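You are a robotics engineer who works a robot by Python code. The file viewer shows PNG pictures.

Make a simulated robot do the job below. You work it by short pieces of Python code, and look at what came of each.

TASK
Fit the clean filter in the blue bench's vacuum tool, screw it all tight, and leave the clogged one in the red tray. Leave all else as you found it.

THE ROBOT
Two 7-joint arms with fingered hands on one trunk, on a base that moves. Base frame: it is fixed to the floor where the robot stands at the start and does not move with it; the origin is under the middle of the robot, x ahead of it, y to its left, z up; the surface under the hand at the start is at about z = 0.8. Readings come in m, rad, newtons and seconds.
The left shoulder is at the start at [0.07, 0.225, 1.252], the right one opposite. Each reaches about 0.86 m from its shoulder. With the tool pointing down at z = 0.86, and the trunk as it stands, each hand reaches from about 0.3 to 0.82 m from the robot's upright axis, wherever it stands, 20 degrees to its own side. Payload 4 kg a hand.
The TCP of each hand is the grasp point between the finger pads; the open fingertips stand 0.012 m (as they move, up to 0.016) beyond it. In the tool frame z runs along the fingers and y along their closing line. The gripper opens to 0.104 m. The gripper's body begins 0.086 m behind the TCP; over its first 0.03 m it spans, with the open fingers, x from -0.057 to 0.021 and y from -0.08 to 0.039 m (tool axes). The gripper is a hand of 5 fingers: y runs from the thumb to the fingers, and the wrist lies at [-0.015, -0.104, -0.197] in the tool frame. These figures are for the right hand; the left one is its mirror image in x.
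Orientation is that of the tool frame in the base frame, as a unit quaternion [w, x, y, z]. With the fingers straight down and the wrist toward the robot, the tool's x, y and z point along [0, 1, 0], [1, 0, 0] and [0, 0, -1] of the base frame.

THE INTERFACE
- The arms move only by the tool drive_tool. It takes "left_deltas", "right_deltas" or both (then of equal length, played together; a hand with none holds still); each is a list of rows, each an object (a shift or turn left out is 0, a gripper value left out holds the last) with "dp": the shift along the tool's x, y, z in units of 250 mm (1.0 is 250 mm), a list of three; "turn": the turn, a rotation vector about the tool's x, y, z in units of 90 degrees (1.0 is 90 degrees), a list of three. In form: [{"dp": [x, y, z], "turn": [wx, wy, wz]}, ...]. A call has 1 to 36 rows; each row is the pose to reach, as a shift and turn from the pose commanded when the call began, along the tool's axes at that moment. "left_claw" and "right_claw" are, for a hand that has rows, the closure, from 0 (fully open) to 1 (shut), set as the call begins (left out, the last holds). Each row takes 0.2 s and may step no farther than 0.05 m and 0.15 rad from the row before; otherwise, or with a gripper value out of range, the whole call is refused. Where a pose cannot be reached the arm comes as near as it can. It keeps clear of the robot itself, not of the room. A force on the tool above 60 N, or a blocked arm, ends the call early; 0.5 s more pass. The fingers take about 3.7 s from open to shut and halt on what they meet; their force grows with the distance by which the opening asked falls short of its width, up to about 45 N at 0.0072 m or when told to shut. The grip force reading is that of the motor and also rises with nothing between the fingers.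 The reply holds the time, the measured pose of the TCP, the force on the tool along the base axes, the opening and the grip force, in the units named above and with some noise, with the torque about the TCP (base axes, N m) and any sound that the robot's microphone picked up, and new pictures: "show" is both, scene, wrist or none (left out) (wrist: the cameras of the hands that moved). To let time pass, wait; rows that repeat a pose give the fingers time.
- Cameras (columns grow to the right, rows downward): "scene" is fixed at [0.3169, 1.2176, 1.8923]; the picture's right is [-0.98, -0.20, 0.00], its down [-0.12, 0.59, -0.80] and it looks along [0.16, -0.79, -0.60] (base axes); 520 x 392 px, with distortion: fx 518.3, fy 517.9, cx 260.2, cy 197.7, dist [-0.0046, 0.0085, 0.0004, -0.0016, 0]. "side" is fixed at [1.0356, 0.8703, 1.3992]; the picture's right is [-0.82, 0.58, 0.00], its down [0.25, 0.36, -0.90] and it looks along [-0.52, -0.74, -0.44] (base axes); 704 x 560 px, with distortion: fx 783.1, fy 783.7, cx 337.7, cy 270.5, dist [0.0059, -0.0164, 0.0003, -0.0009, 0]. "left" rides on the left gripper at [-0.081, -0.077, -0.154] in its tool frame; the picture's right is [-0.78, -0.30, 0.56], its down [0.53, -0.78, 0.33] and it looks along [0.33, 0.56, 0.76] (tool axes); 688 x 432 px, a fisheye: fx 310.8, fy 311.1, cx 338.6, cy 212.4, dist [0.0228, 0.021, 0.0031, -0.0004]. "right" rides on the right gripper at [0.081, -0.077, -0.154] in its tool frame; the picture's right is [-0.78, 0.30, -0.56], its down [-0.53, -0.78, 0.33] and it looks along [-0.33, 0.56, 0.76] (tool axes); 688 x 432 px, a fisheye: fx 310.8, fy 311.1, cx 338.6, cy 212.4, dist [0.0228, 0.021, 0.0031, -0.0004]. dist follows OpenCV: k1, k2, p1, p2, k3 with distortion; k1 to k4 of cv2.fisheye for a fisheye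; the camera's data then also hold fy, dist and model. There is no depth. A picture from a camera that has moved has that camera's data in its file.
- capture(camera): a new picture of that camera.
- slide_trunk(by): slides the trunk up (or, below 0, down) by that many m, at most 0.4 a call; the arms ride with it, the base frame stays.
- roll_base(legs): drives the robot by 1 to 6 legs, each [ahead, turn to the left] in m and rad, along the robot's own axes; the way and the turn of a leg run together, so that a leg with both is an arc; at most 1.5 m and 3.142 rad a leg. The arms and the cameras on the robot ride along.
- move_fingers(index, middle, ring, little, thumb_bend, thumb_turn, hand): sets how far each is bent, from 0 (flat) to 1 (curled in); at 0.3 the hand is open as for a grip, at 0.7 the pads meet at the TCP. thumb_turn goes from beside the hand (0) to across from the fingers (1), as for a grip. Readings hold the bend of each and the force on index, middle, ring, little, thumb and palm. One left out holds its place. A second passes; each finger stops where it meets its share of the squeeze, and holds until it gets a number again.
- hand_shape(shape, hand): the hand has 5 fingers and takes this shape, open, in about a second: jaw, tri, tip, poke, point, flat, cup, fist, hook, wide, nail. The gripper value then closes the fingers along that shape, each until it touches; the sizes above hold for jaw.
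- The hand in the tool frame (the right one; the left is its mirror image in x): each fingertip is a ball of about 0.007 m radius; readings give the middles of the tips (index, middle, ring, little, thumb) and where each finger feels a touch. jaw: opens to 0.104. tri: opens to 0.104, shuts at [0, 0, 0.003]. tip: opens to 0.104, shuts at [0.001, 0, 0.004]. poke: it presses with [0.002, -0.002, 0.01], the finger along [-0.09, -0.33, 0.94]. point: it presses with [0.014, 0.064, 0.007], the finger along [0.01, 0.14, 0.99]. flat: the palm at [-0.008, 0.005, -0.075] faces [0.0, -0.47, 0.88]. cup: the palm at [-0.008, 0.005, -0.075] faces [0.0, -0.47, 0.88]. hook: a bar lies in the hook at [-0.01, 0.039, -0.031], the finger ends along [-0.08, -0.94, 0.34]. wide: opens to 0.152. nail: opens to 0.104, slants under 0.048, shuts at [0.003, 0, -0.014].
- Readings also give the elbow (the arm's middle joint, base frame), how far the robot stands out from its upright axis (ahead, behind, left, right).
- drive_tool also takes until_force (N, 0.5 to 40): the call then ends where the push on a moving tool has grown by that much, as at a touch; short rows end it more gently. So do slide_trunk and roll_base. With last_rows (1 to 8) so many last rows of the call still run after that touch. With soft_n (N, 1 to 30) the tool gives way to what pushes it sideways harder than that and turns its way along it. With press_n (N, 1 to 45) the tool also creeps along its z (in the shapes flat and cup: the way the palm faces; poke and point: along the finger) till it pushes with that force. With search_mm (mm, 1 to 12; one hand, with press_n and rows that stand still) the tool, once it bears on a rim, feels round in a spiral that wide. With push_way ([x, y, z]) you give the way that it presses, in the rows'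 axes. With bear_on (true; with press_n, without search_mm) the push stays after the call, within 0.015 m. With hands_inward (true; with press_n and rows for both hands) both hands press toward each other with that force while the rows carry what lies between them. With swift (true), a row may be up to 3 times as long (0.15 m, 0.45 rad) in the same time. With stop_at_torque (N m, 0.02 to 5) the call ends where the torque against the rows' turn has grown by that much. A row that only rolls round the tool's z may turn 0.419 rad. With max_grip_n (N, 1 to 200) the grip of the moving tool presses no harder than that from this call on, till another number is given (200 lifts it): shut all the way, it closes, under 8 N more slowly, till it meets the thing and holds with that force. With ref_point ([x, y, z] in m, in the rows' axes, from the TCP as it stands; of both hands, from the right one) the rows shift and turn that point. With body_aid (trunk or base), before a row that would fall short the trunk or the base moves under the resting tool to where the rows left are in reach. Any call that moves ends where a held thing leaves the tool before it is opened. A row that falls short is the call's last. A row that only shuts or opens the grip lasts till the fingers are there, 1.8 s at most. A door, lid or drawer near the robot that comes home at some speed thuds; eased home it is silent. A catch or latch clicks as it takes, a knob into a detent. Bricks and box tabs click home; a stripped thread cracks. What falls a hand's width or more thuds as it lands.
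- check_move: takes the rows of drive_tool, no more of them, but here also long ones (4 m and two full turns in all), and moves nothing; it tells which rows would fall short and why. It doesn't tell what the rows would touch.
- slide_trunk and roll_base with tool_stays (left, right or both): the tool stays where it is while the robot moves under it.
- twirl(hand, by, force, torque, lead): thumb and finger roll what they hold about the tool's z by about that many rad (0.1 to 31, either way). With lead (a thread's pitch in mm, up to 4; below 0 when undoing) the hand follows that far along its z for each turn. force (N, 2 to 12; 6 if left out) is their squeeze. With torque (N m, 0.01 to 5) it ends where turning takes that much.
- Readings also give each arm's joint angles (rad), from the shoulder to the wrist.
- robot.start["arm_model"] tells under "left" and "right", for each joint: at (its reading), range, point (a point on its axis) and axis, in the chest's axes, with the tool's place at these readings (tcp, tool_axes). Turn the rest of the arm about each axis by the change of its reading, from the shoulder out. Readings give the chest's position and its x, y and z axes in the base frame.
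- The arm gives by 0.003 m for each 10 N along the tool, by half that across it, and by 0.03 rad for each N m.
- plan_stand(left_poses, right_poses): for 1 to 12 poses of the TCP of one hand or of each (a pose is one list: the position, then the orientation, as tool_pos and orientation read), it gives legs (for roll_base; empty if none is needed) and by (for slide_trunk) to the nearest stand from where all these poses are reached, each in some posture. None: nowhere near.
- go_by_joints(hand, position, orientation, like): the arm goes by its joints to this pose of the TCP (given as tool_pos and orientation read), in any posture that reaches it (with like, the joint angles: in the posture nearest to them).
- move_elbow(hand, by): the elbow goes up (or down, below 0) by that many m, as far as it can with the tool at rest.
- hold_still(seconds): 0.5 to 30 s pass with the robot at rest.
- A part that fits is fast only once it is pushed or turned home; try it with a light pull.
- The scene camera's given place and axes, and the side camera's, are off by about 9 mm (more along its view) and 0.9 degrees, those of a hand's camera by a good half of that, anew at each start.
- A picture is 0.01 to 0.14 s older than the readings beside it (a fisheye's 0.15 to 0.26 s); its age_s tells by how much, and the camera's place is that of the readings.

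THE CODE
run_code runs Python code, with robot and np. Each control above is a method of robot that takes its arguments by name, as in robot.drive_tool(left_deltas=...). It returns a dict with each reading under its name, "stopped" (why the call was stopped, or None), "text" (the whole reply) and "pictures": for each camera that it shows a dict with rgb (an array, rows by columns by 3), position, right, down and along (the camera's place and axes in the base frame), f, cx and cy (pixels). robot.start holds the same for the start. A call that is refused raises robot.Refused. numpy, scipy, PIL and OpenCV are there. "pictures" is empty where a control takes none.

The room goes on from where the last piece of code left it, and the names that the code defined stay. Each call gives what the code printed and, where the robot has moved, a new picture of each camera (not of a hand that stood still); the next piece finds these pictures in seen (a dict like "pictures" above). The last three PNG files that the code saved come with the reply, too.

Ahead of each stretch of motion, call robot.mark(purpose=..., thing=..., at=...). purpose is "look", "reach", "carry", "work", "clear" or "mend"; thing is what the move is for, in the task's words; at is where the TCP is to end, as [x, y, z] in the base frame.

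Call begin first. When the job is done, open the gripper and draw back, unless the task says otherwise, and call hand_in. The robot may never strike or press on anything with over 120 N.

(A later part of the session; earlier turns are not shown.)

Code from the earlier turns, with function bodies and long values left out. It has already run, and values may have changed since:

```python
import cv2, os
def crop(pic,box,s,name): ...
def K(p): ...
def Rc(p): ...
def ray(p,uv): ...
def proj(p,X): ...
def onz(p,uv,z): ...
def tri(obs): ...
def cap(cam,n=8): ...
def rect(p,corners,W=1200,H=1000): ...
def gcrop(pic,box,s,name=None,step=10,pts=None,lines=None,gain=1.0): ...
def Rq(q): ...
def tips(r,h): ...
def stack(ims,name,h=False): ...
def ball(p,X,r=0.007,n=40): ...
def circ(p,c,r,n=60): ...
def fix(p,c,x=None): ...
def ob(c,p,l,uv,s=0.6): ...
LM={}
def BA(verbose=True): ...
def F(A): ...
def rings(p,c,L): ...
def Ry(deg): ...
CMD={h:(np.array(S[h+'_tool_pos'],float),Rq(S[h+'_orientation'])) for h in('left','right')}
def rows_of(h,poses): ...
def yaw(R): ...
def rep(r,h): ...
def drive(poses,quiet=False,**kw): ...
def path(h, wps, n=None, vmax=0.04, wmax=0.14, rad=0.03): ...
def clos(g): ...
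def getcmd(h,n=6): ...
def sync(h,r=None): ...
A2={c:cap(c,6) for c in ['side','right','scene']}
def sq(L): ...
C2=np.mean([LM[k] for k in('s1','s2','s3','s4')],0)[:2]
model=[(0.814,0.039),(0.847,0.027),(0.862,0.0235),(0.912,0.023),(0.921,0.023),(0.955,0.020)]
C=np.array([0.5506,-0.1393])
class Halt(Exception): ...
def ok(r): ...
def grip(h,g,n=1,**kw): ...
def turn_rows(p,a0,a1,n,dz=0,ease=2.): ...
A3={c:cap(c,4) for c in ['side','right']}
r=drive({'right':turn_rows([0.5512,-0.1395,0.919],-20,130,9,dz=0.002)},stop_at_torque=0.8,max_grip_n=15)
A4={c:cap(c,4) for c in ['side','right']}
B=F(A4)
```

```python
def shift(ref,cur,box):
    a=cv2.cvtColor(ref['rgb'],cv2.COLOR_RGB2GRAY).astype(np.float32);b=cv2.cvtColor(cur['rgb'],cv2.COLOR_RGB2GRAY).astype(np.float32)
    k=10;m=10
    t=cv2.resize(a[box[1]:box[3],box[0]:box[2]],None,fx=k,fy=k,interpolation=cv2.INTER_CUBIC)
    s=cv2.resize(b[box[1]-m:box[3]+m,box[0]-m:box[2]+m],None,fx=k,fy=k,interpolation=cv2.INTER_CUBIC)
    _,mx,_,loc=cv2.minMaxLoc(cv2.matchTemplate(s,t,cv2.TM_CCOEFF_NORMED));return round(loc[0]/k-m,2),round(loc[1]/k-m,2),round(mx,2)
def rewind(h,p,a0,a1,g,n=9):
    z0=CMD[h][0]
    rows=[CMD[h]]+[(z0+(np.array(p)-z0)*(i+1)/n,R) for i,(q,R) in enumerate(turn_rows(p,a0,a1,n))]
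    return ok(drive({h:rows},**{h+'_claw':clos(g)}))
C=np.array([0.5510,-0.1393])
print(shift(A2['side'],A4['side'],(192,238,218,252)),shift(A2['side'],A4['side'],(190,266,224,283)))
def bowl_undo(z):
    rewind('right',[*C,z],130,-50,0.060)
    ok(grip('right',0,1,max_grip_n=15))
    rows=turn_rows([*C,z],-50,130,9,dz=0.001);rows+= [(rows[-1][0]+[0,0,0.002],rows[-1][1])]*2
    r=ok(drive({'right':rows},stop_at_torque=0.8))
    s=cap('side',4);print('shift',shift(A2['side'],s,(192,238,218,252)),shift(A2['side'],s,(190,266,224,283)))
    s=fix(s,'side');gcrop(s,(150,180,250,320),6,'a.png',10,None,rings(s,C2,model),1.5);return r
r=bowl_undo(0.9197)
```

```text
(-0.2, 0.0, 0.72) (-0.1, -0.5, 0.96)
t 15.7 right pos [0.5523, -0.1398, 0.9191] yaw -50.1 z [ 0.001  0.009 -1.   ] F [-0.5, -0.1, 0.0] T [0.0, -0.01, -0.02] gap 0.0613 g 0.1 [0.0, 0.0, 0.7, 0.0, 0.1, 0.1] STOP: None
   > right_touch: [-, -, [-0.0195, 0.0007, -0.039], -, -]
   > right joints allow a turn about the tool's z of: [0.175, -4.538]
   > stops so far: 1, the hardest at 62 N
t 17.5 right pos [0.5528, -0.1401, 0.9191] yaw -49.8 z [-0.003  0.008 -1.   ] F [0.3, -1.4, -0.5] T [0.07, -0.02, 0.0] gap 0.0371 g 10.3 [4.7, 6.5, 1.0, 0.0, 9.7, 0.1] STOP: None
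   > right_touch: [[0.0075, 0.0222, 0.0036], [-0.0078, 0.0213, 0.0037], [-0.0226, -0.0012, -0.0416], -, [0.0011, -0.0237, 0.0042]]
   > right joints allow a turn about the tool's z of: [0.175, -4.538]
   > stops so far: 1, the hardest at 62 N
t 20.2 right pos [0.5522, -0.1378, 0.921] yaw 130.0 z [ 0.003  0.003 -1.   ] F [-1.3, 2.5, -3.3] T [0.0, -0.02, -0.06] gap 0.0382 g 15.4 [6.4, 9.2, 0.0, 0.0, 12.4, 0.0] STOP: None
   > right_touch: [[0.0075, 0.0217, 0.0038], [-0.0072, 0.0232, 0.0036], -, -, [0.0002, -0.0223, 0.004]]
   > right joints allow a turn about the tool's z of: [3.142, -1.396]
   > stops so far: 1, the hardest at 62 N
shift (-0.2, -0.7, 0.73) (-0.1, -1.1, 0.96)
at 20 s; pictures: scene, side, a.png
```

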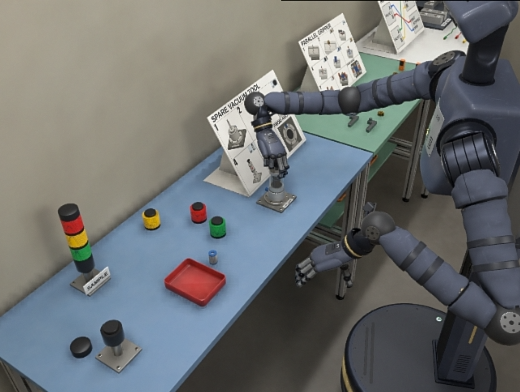

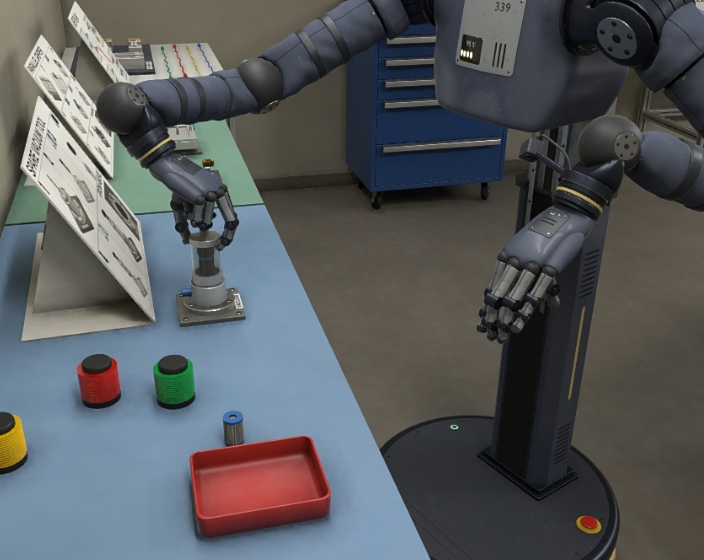

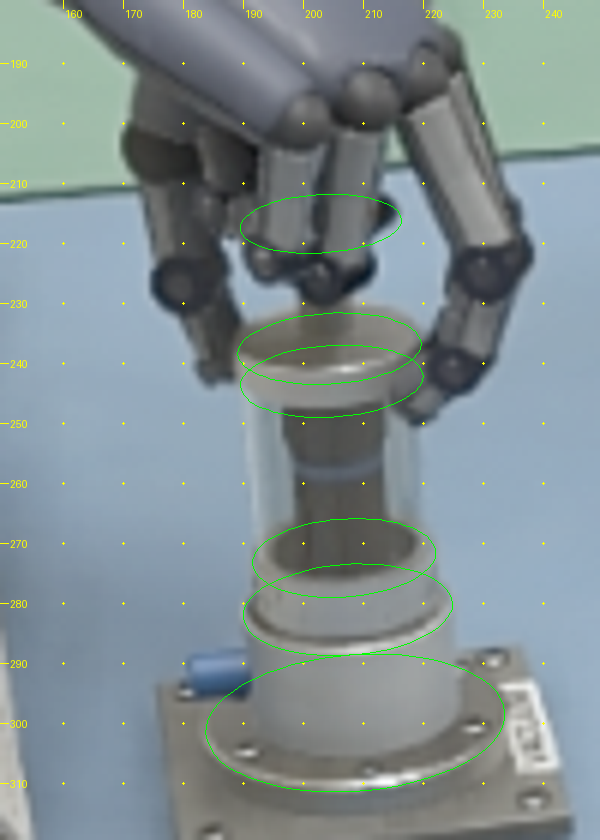

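```python
p,R,T,e=getcmd('right');print(p.round(4),yaw(R),R[:,2].round(4),CMD['right'][0]);CMD['right']=(p,R)
r=bowl_undo(0.9218)
```

```text
[ 0.5511 -0.1393  0.9227] 129.88150889835688 [ 2.e-04  6.e-04 -1.e+00] [ 0.551  -0.1393  0.9227]
t 23.9 right pos [0.5504, -0.1394, 0.9217] yaw -50.4 z [ 0.008  0.003 -1.   ] F [0.0, -0.3, 0.4] T [0.02, -0.01, 0.0] gap 0.0604 g 0.0 [0.0, 0.1, 0.4, 0.1, 0.0, 0.0] STOP: None
   > right_touch: [-, -, [-0.0195, 0.0008, -0.037], -, -]
   > right joints allow a turn about the tool's z of: [0.0, -4.538]
   > stops so far: 1, the hardest at 62 N
t 25.6 right pos [0.5504, -0.1396, 0.9212] yaw -50.1 z [ 0.002  0.001 -1.   ] F [-0.1, -1.4, -0.7] T [-0.01, -0.03, 0.02] gap 0.0391 g 15.0 [7.7, 7.3, 0.0, 0.0, 14.2, 0.1] STOP: None
   > right_touch: [[0.0079, 0.0221, 0.0037], [-0.0087, 0.0212, 0.0041], -, -, [0.0, -0.0232, 0.0025]]
   > right joints allow a turn about the tool's z of: [0.0, -4.538]
   > stops so far: 1, the hardest at 62 N
t 28.1 right pos [0.5519, -0.1385, 0.9217] yaw 130.2 z [-0.001  0.004 -1.   ] F [0.6, 3.1, -3.1] T [0.04, -0.04, -0.04] gap 0.0389 g 15.4 [7.1, 7.5, 0.1, 0.0, 13.3, 0.0] STOP: None
   > right_touch: [[0.007, 0.0217, 0.0037], [-0.0083, 0.0221, 0.004], -, -, [0.0, -0.0235, 0.0033]]
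   > right joints allow a turn about the tool's z of: [3.316, -1.396]
   > stops so far: 1, the hardest at 62 N
shift (-0.2, -1.4, 0.74) (-0.2, -1.8, 0.95)
at 28 s; pictures: scene, side, a.png
```

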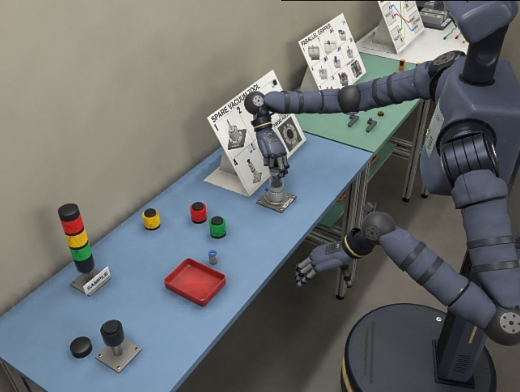

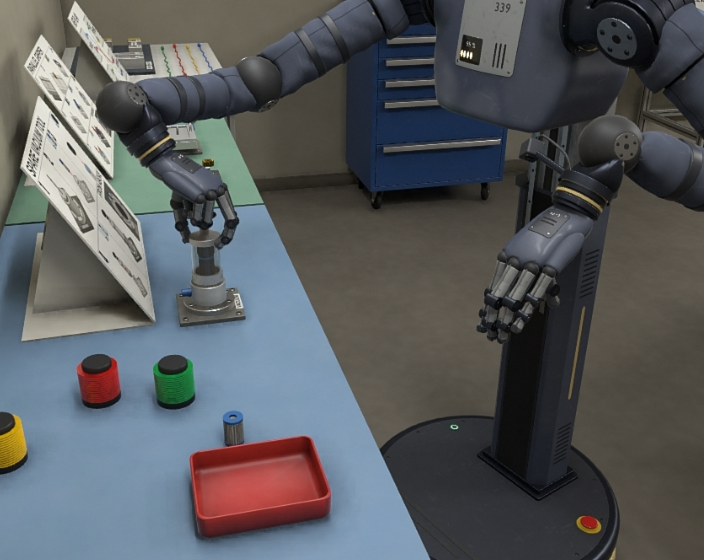

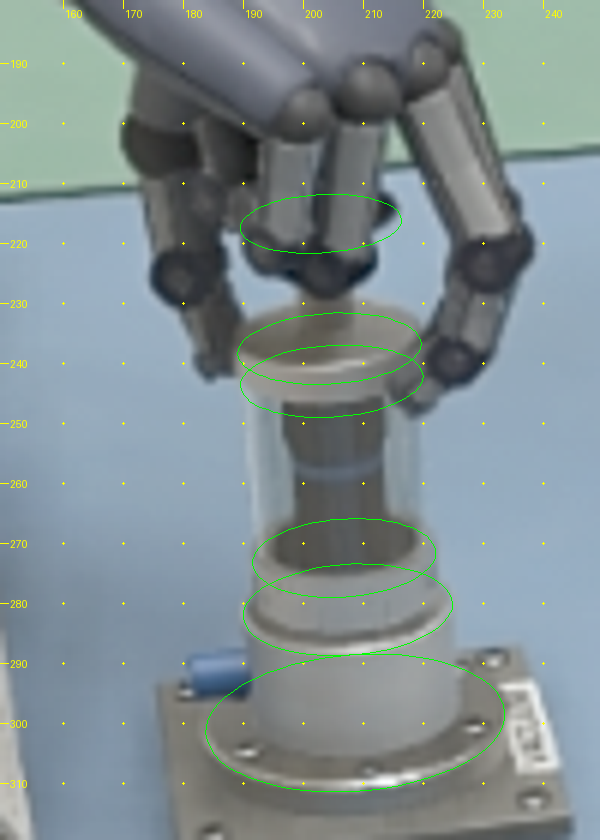

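```python
r=bowl_undo(0.9228)
```

```text
t 31.9 right pos [0.5515, -0.1397, 0.9227] yaw -50.1 z [ 0.003  0.003 -1.   ] F [-0.8, 0.2, 0.1] T [0.03, -0.01, 0.03] gap 0.0602 g 0.0 [0.0, 0.0, 0.5, 0.0, 0.1, 0.1] STOP: None
   > right_touch: [-, -, [-0.018, 0.0009, -0.0375], -, -]
   > right joints allow a turn about the tool's z of: [0.0, -4.538]
   > stops so far: 1, the hardest at 62 N
t 33.6 right pos [0.5515, -0.1394, 0.9223] yaw -50.1 z [ 0.004  0.001 -1.   ] F [0.1, -0.8, 0.3] T [-0.01, 0.0, 0.0] gap 0.0399 g 11.0 [5.7, 5.6, 0.1, 0.0, 10.5, 0.0] STOP: None
   > right_touch: [[0.0071, 0.0223, 0.0039], [-0.0084, 0.0205, 0.0039], -, -, [0.0012, -0.0239, 0.0034]]
   > right joints allow a turn about the tool's z of: [0.0, -4.538]
   > stops so far: 1, the hardest at 62 N
t 36.2 right pos [0.5512, -0.1392, 0.9255] yaw 130.1 z [-0.003  0.003 -1.   ] F [-0.8, 1.5, -0.3] T [0.04, 0.03, 0.01] gap 0.0381 g 10.7 [5.1, 4.8, 0.0, 0.0, 9.3, 0.0] STOP: None
   > right_touch: [[0.0074, 0.0215, 0.005], [-0.0081, 0.0214, 0.0048], -, -, [0.0002, -0.0236, 0.0027]]
   > right joints allow a turn about the tool's z of: [3.316, -1.396]
   > stops so far: 1, the hardest at 62 N
shift (-0.5, -2.8, 0.7) (-0.4, -2.7, 0.95)
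at 36 s; pictures: scene, side, a.png
```

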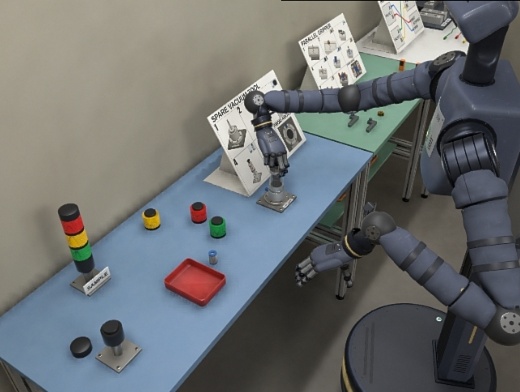

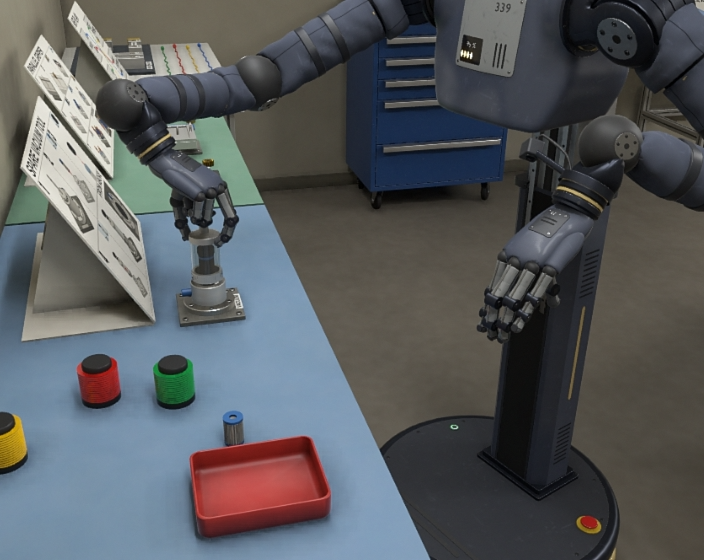

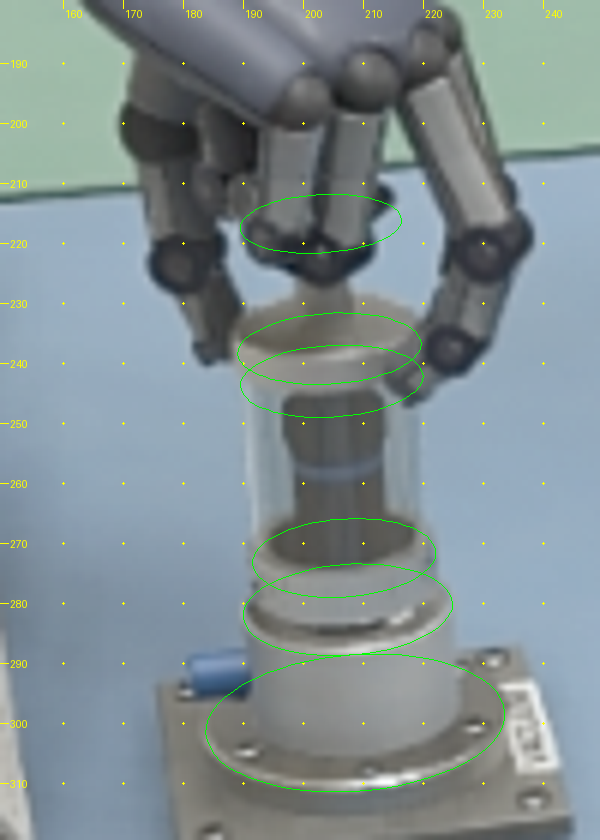

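```python
PB=np.array([0.445,-0.238])
robot.mark(purpose='carry',thing='bowl of the vacuum tool',at=[*PB,0.874])
r=ok(drive({'right':[([*C,z],Ry(130)) for z in(0.929,0.933,0.938)]},until_force=6))
rows=path('right',[([*C,1.0],Ry(130)),([*C,1.02],Ry(125)),([*PB,1.0],Ry(85)),([*PB,0.887],Ry(70))],vmax=0.022,rad=0.035)
print(len(rows),robot.check_move(right_deltas=rows_of('right',rows))['text'])
r=ok(drive({'right':rows+rows[-1:]}))
A5={c:cap(c,6) for c in ['side','right','scene']};B=F(A5)
pp=np.array(r['right_tool_pos'])
bm=lambda z:[(z-0.0735,0.0235),(z-0.0585,0.0235),(z+0.0005,0.023),(z+0.0345,0.02)]
gcrop(B['side'],(165,190,285,330),8,'a.png',10,None,rings(B['side'],pp,bm(pp[2])),1.5)
gcrop(B['scene'],(250,140,340,220),12,'b.png',10,None,rings(B['scene'],pp,bm(pp[2])),1.5)
```

```text
t 37.3 right pos [0.5501, -0.1392, 0.9378] yaw 130.0 z [-0.003  0.001 -1.   ] F [0.1, -0.9, -0.7] T [0.01, -0.01, 0.02] gap 0.0379 g 14.9 [7.4, 6.4, 0.0, 0.0, 13.3, 0.0] STOP: None
   > right_touch: [[0.007, 0.0208, 0.0036], [-0.0086, 0.0209, 0.0044], -, -, [0.0007, -0.0244, 0.0032]]
   > right joints allow a turn about the tool's z of: [2.967, -1.396]
   > stops so far: 1, the hardest at 62 N
18 every row is in reach
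right fingertips at the last pose, as now bent (base frame): [[0.446, -0.212, 0.883], [0.462, -0.217, 0.883], [0.467, -0.251, 0.953], [0.478, -0.256, 0.957], [0.434, -0.265, 0.884]]
t 41.5 right pos [0.4442, -0.2386, 0.8864] yaw 70.3 z [-0.003  0.005 -1.   ] F [-0.8, -0.2, -0.6] T [0.01, -0.01, 0.02] gap 0.0382 g 14.9 [7.2, 7.5, 0.1, 0.1, 14.3, 0.0] STOP: None
   > right_touch: [[0.0068, 0.0204, 0.0037], [-0.0084, 0.0209, 0.0044], -, -, [-0.0003, -0.0239, 0.0027]]
   > right joints allow a turn about the tool's z of: [2.094, -2.793]
   > stops so far: 1, the hardest at 62 N
at 41 s; pictures: scene, right, side, a.png, b.png
```

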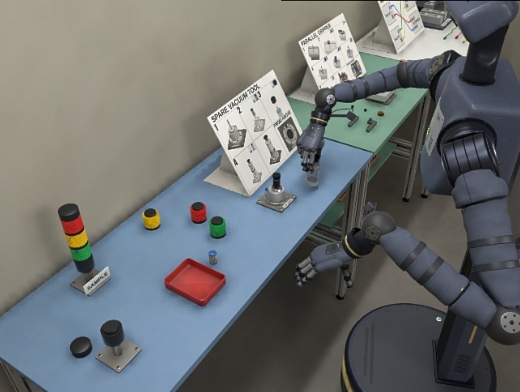

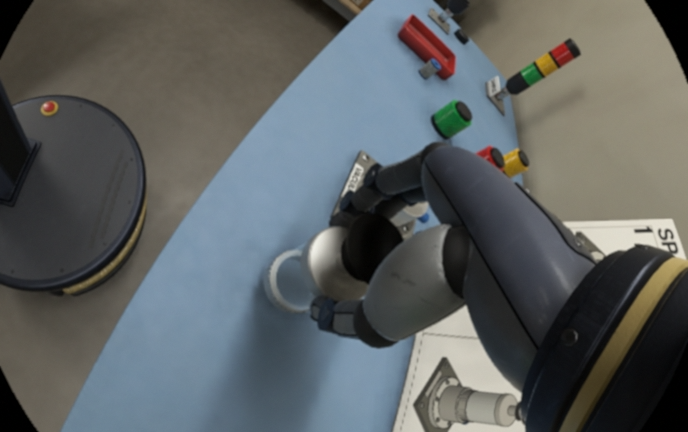

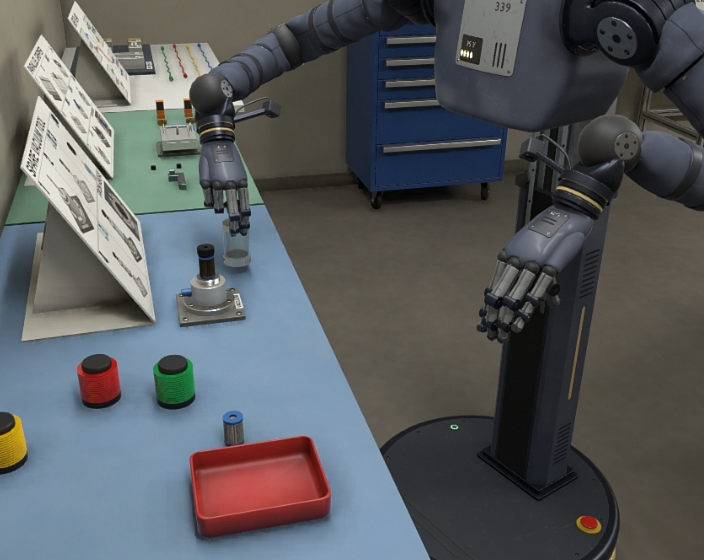

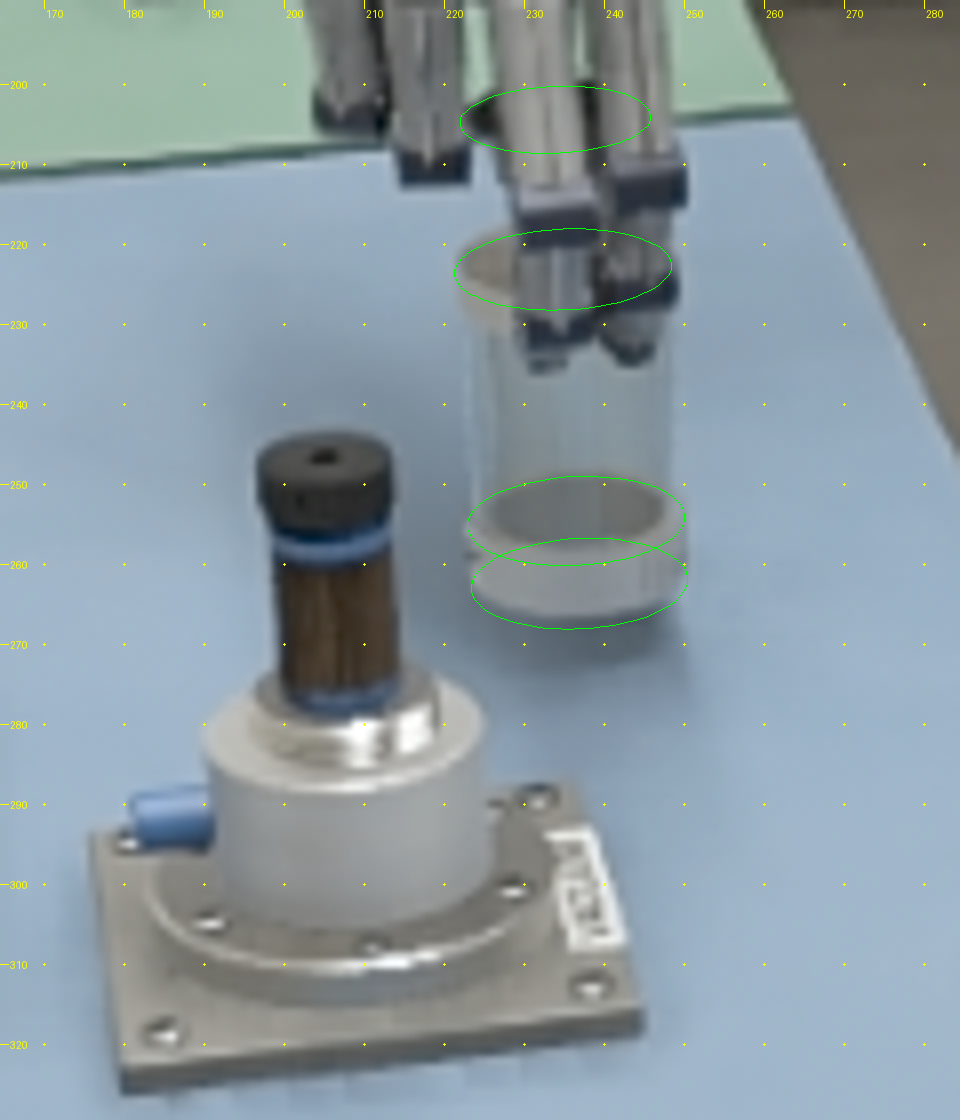

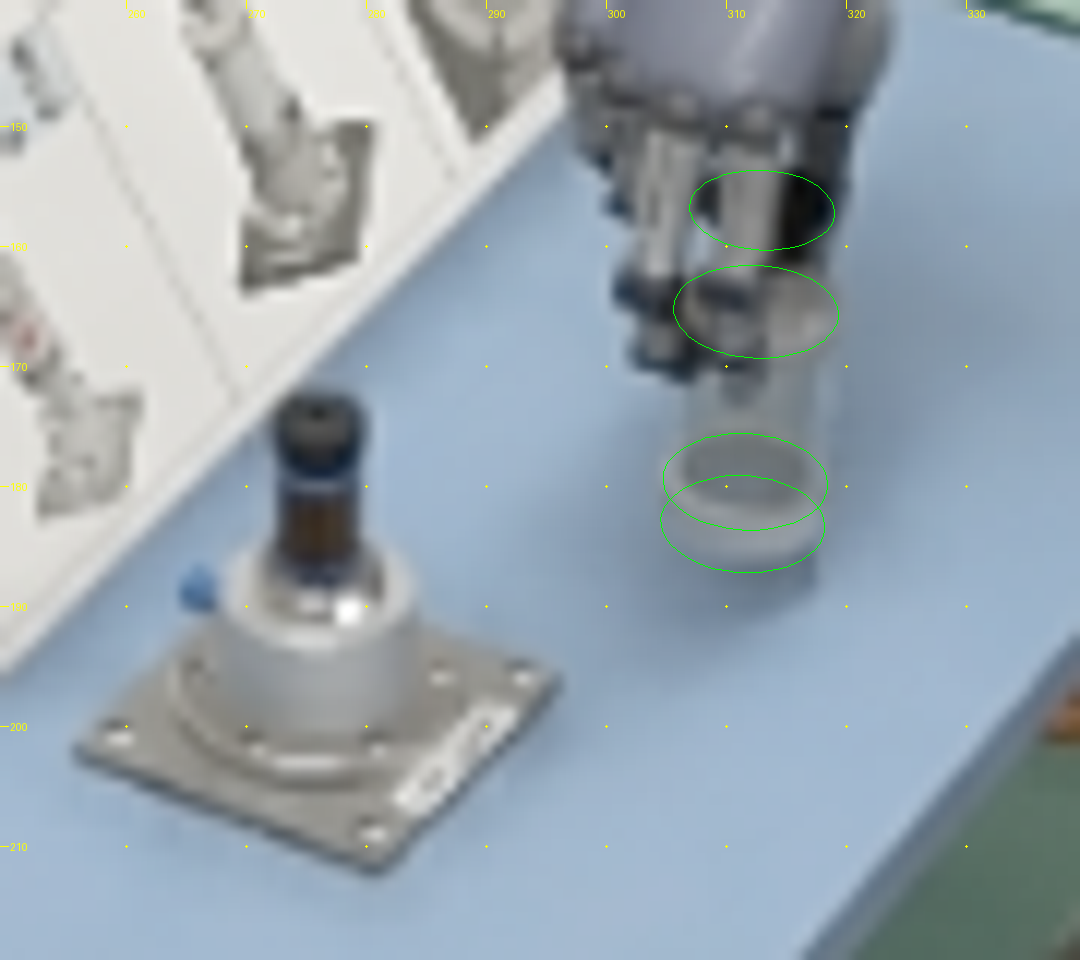

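```python
r=drive({'right':[([*PB,z],Ry(70)) for z in np.arange(0.884,0.8675,-0.002)]},until_force=2.5)
print(CMD['right'][0])
m2=[(0.847,0.027),(0.855,0.018),(0.855,0.0115),(0.889,0.0115),(0.894,0.013),(0.905,0.013)]
gcrop(B['side'],(185,235,230,295),18,'a.png',5,None,rings(B['side'],C2,m2),1.5)
print(tri([(B['side'],(205.0,246.6)),(B['scene'],(276.0,174.2))]))
f=LM['filt']
gcrop(B['side'],(210,400,255,455),18,'b.png',5,None,rings(B['side'],f,[(f[2],0.0115),(f[2],0.004),(0.8,0.0115)]),1.2)
```

```text
t 44.0 right pos [0.4456, -0.2379, 0.871] yaw 70.3 z [-0.003  0.005 -1.   ] F [0.2, 0.2, 0.9] T [-0.03, 0.03, -0.01] gap 0.0383 g 14.7 [7.5, 7.4, 0.0, 0.0, 14.7, 0.1] STOP: stopped in row 9 (right hand): the force on the tool changed by as much as was asked; the commanded pose now lies on the row's line, as far along as the tool got
   > right_touch: [[0.0063, 0.0218, 0.0041], [-0.0084, 0.0214, 0.004], -, -, [-0.0006, -0.0243, 0.0042]]
   > right joints allow a turn about the tool's z of: [2.618, -2.793]
   > stops so far: 1, the hardest at 62 N
   > stopped in row 9 (right hand): the force on the tool changed by as much as was asked; the commanded pose now lies on the row's line, as far along as the tool got
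[ 0.44504372 -0.23784329  0.87042154]
(array([ 0.55112678, -0.13804977,  0.90681256]), [0.0003, 0.0003])
at 44 s; pictures: scene, right, side, a.png, b.png
```

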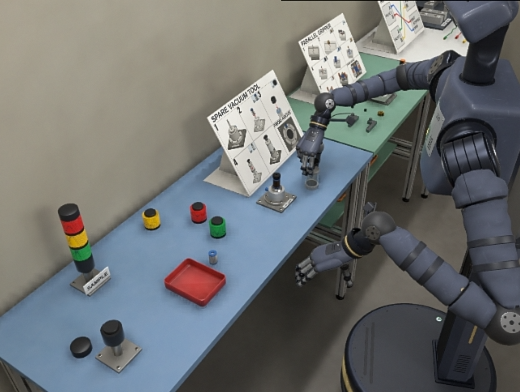

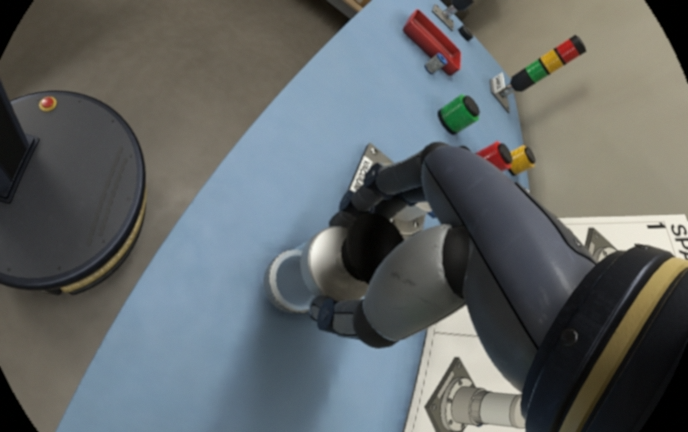

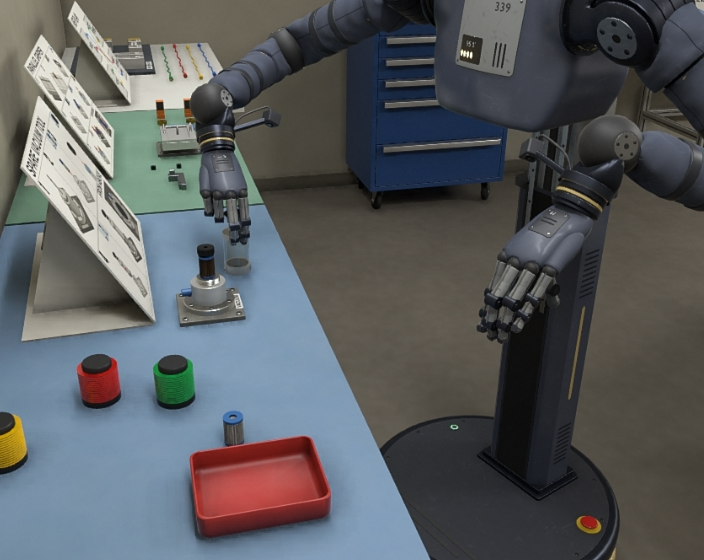

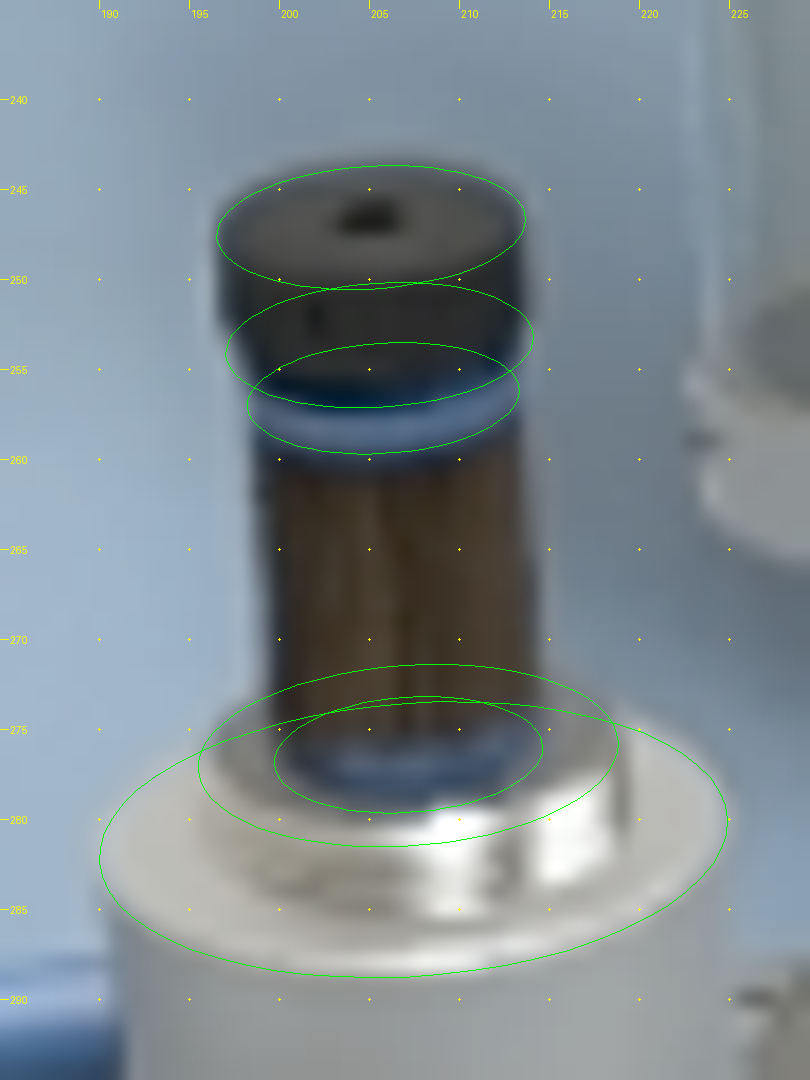

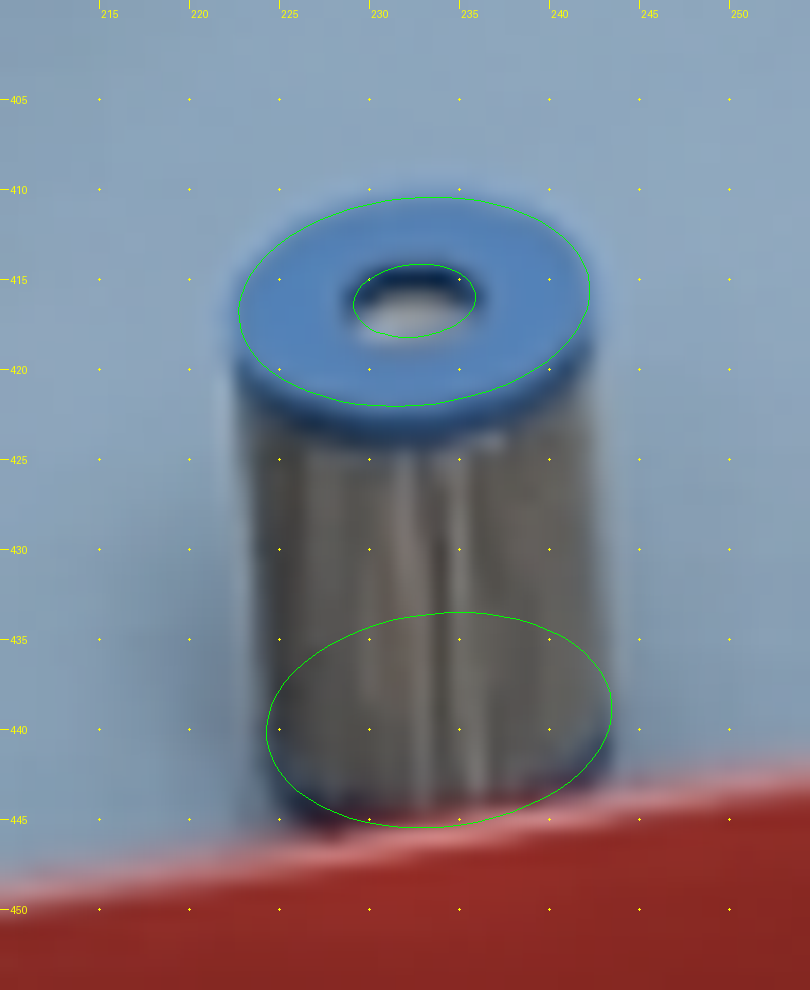

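```python
PBz=0.871
robot.mark(purpose='clear',thing='bowl of the vacuum tool',at=[*PB,0.94])
r=ok(grip('right',0.053))
off=Ry(70)@[-0.002,0,0]
r=ok(drive({'right':path('right',[(np.r_[PB,0.885]+off,Ry(70)),(np.r_[PB,0.935]+off,Ry(66))],n=5)},right_claw=clos(0.06)))
robot.mark(purpose='reach',thing='nut on the filter',at=[*C,0.905])
rows=path('right',[(np.r_[PB+[0.02,0.02],0.95],Ry(50)),([*C,0.945],Ry(-25)),([*C,0.905],Ry(-40))],vmax=0.02,wmax=0.145,rad=0.025)
r=ok(drive({'right':rows+rows[-1:]},right_claw=clos(0.044)));print(r['right_fingertips'])
A6={c:cap(c,6) for c in ['side','right']};B=F(A6);T2=tips(r,'right')
m2=[(0.847,0.027),(0.855,0.018),(0.891,0.0118),(0.896,0.013),(0.906,0.013)]
gcrop(B['side'],(165,190,285,330),8,'a.png',10,None,rings(B['side'],C2,m2)+rings(B['side'],PB,bm(0.8725)),1.5)
gcrop(B['right'],(200,180,440,370),5,'b.png',20,proj(B['right'],[LM[k] for k in('s1','s2','s3','s4')]),rings(B['right'],C2,m2)+[ball(B['right'],t) for t in T2],1.3)
```

```text
t 45.5 right pos [0.4456, -0.2379, 0.8711] yaw 70.3 z [-0.003  0.005 -1.   ] F [-0.6, -0.8, 1.1] T [-0.01, -0.02, 0.0] gap 0.0532 g 0.0 [0.0, 0.1, 0.3, 0.0, 0.1, 0.0] STOP: None
   > right joints allow a turn about the tool's z of: [2.618, -2.793]
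   > stops so far: 1, the hardest at 62 N
t 47.0 right pos [0.4472, -0.2387, 0.9355] yaw 66.0 z [ 0.002 -0.    -1.   ] F [0.5, 0.6, 0.8] T [0.0, 0.01, -0.01] gap 0.0592 g 0.0 [0.1, 0.0, 0.0, 0.0, 0.1, 0.0] STOP: None
   > right joints allow a turn about the tool's z of: [1.92, -2.967]
   > stops so far: 1, the hardest at 62 N
t 50.5 right pos [0.5527, -0.1394, 0.9043] yaw -39.8 z [-0.002 -0.005 -1.   ] F [-0.7, -0.4, 0.4] T [0.04, 0.04, -0.01] gap 0.0444 g 0.1 [0.0, 0.0, 0.0, 0.1, 0.0, 0.0] STOP: None
   > right joints allow a turn about the tool's z of: [0.175, -4.363]
   > stops so far: 1, the hardest at 62 N
[[0.0086, 0.0288, 0.0033], [-0.0081, 0.029, 0.004], [-0.0249, -0.0066, -0.0544], [-0.0359, -0.0073, -0.0623], [-0.0001, -0.0297, 0.0032]]
at 51 s; pictures: scene, right, side, a.png, b.png
```

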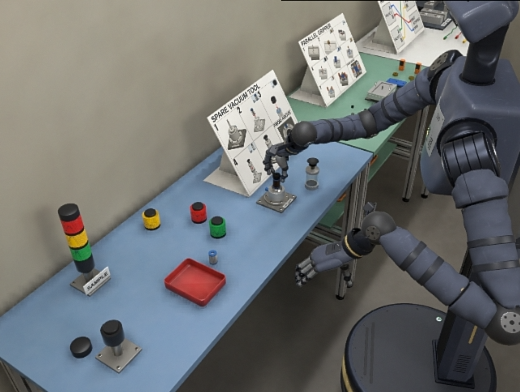

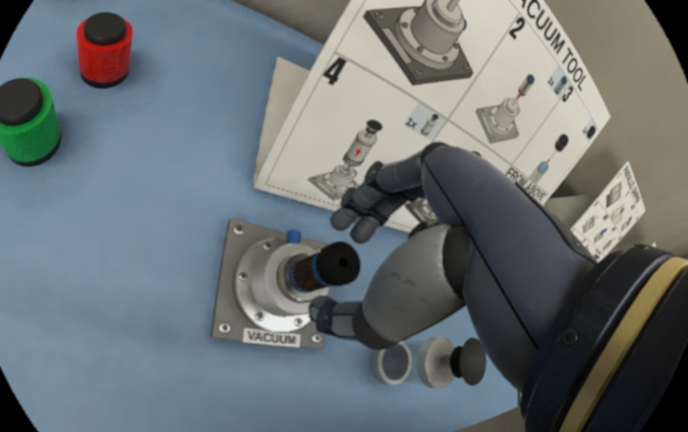

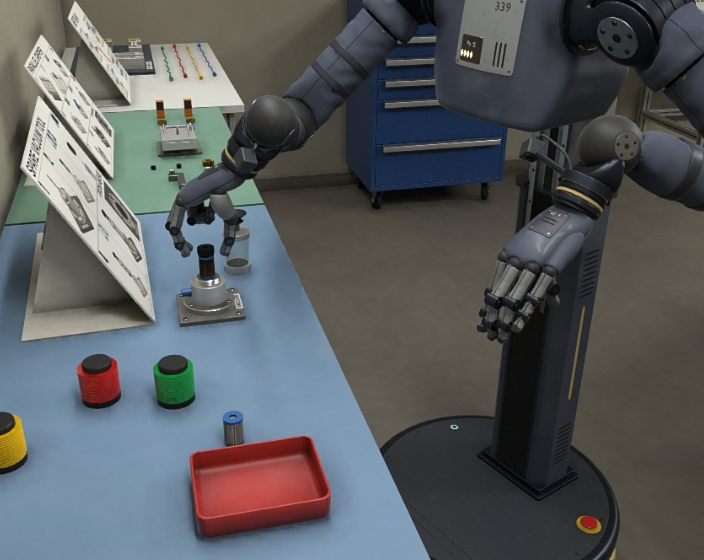

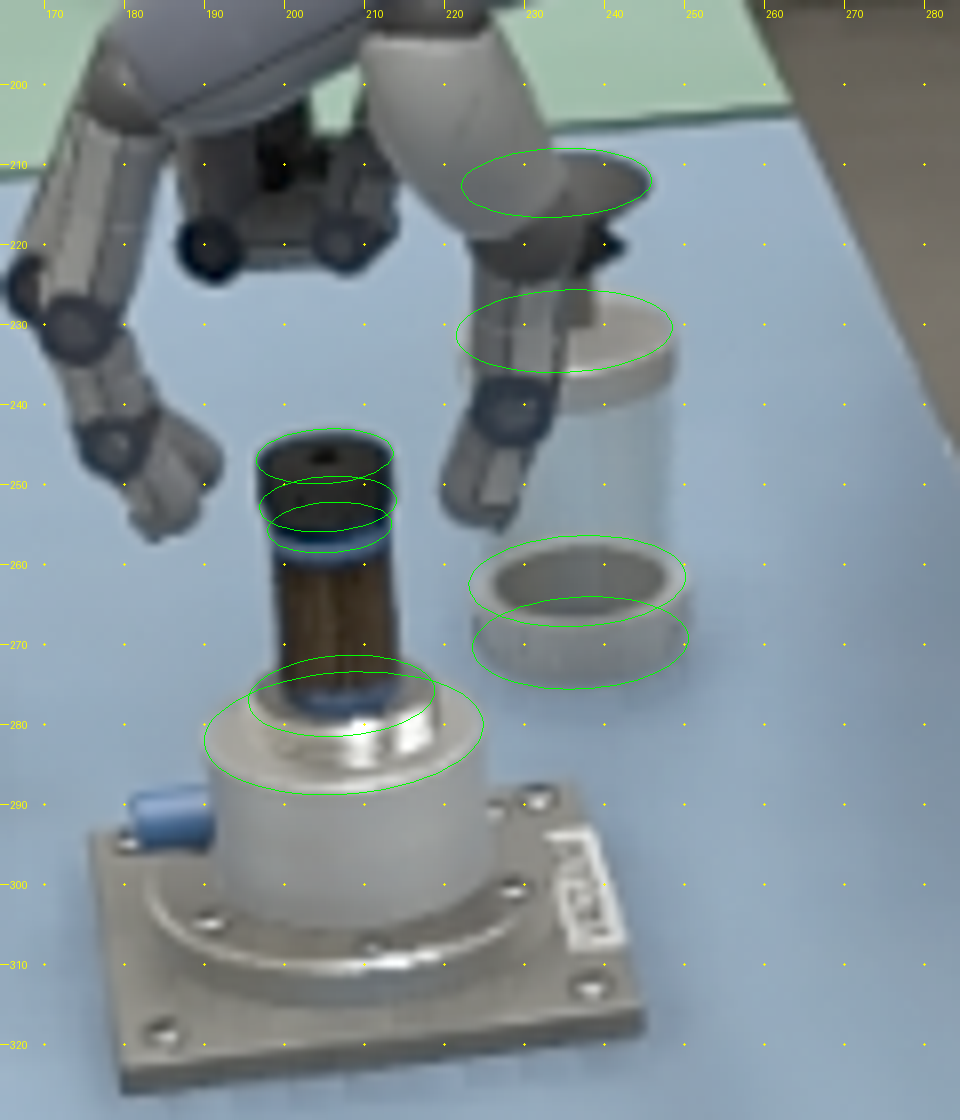

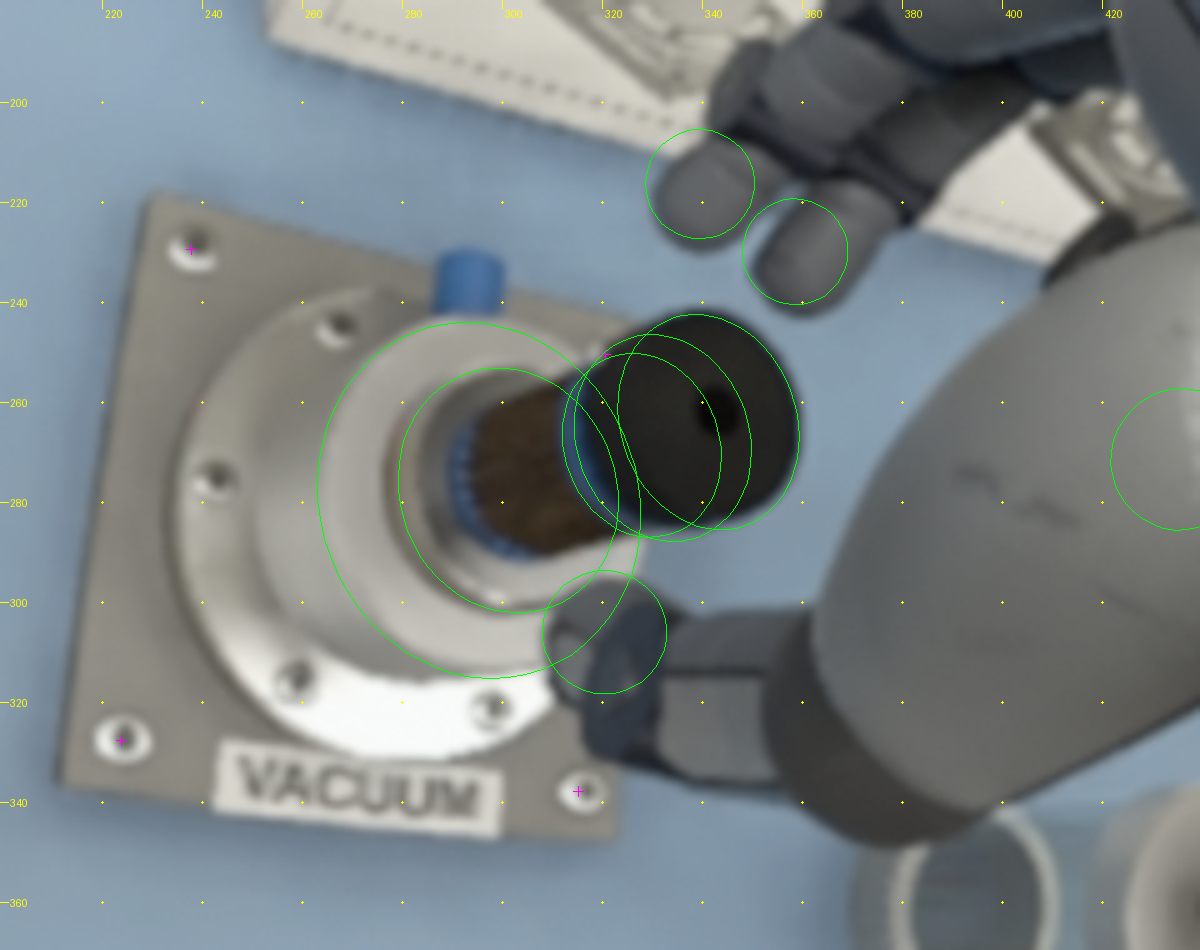

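```python
robot.mark(purpose='work',thing='nut on the filter (unscrew)',at=[*C,0.907])
r=ok(grip('right',0,2,max_grip_n=18));print(r['right_fingertips'])
ff=r['right_finger forces']
if min(ff[0],ff[1],ff[4])<1.5: raise Halt('uneven grip')
rows=[([*C,0.905+0.0005*(a+40)/180],Ry(a)) for a in(-36,-29,-18,0,22,45,68,91,114,132,140)]
rows+=[([*C,0.907],Ry(140))]*2
r=ok(drive({'right':rows},stop_at_torque=0.7));print(r['right_fingertips'])
def nutlook():
    A={c:cap(c,4) for c in ['side','right']};B=F(A)
    stack([gcrop(B['side'],(175,220,235,300),10,None,10,None,rings(B['side'],C2,m2[-1:]),1.7),gcrop(B['right'],(280,210,400,330),6.6,None,20,None,None,1.9)],'a.png',True);return A
A7=nutlook()
```

```text
t 52.8 right pos [0.553, -0.1395, 0.9045] yaw -39.7 z [-0.002 -0.005 -1.   ] F [0.6, -0.1, -0.4] T [-0.01, -0.02, 0.01] gap 0.0164 g 15.2 [8.0, 6.7, 0.0, 0.1, 13.3, 0.1] STOP: None
   > right_touch: [[0.0057, 0.0111, 0.0036], [-0.0058, 0.0102, 0.0047], -, -, [-0.0007, -0.0134, 0.0033]]
   > right joints allow a turn about the tool's z of: [0.175, -4.363]
   > stops so far: 1, the hardest at 62 N
[[0.0086, 0.0135, 0.0039], [-0.0085, 0.0133, 0.0044], [-0.0245, -0.0073, -0.0631], [-0.0357, -0.0071, -0.0678], [-0.0002, -0.0181, 0.0026]]
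t 56.0 right pos [0.5514, -0.1378, 0.9065] yaw 140.3 z [-0.002  0.004 -1.   ] F [-0.2, 1.9, -3.0] T [0.01, 0.04, 0.0] gap 0.0142 g 18.0 [10.3, 7.6, 0.0, 0.1, 15.8, 0.0] STOP: None
   > right_touch: [[0.0067, 0.0092, 0.0045], [-0.0071, 0.0093, 0.0034], -, -, [0.0, -0.012, 0.0032]]
   > right joints allow a turn about the tool's z of: [4.538, -1.222]
   > stops so far: 1, the hardest at 62 N
[[0.0086, 0.0135, 0.0039], [-0.0094, 0.0138, 0.0045], [-0.0253, -0.0044, -0.067], [-0.0368, -0.0054, -0.071], [-0.0011, -0.017, 0.0023]]
at 56 s; pictures: scene, right, side, a.png
```

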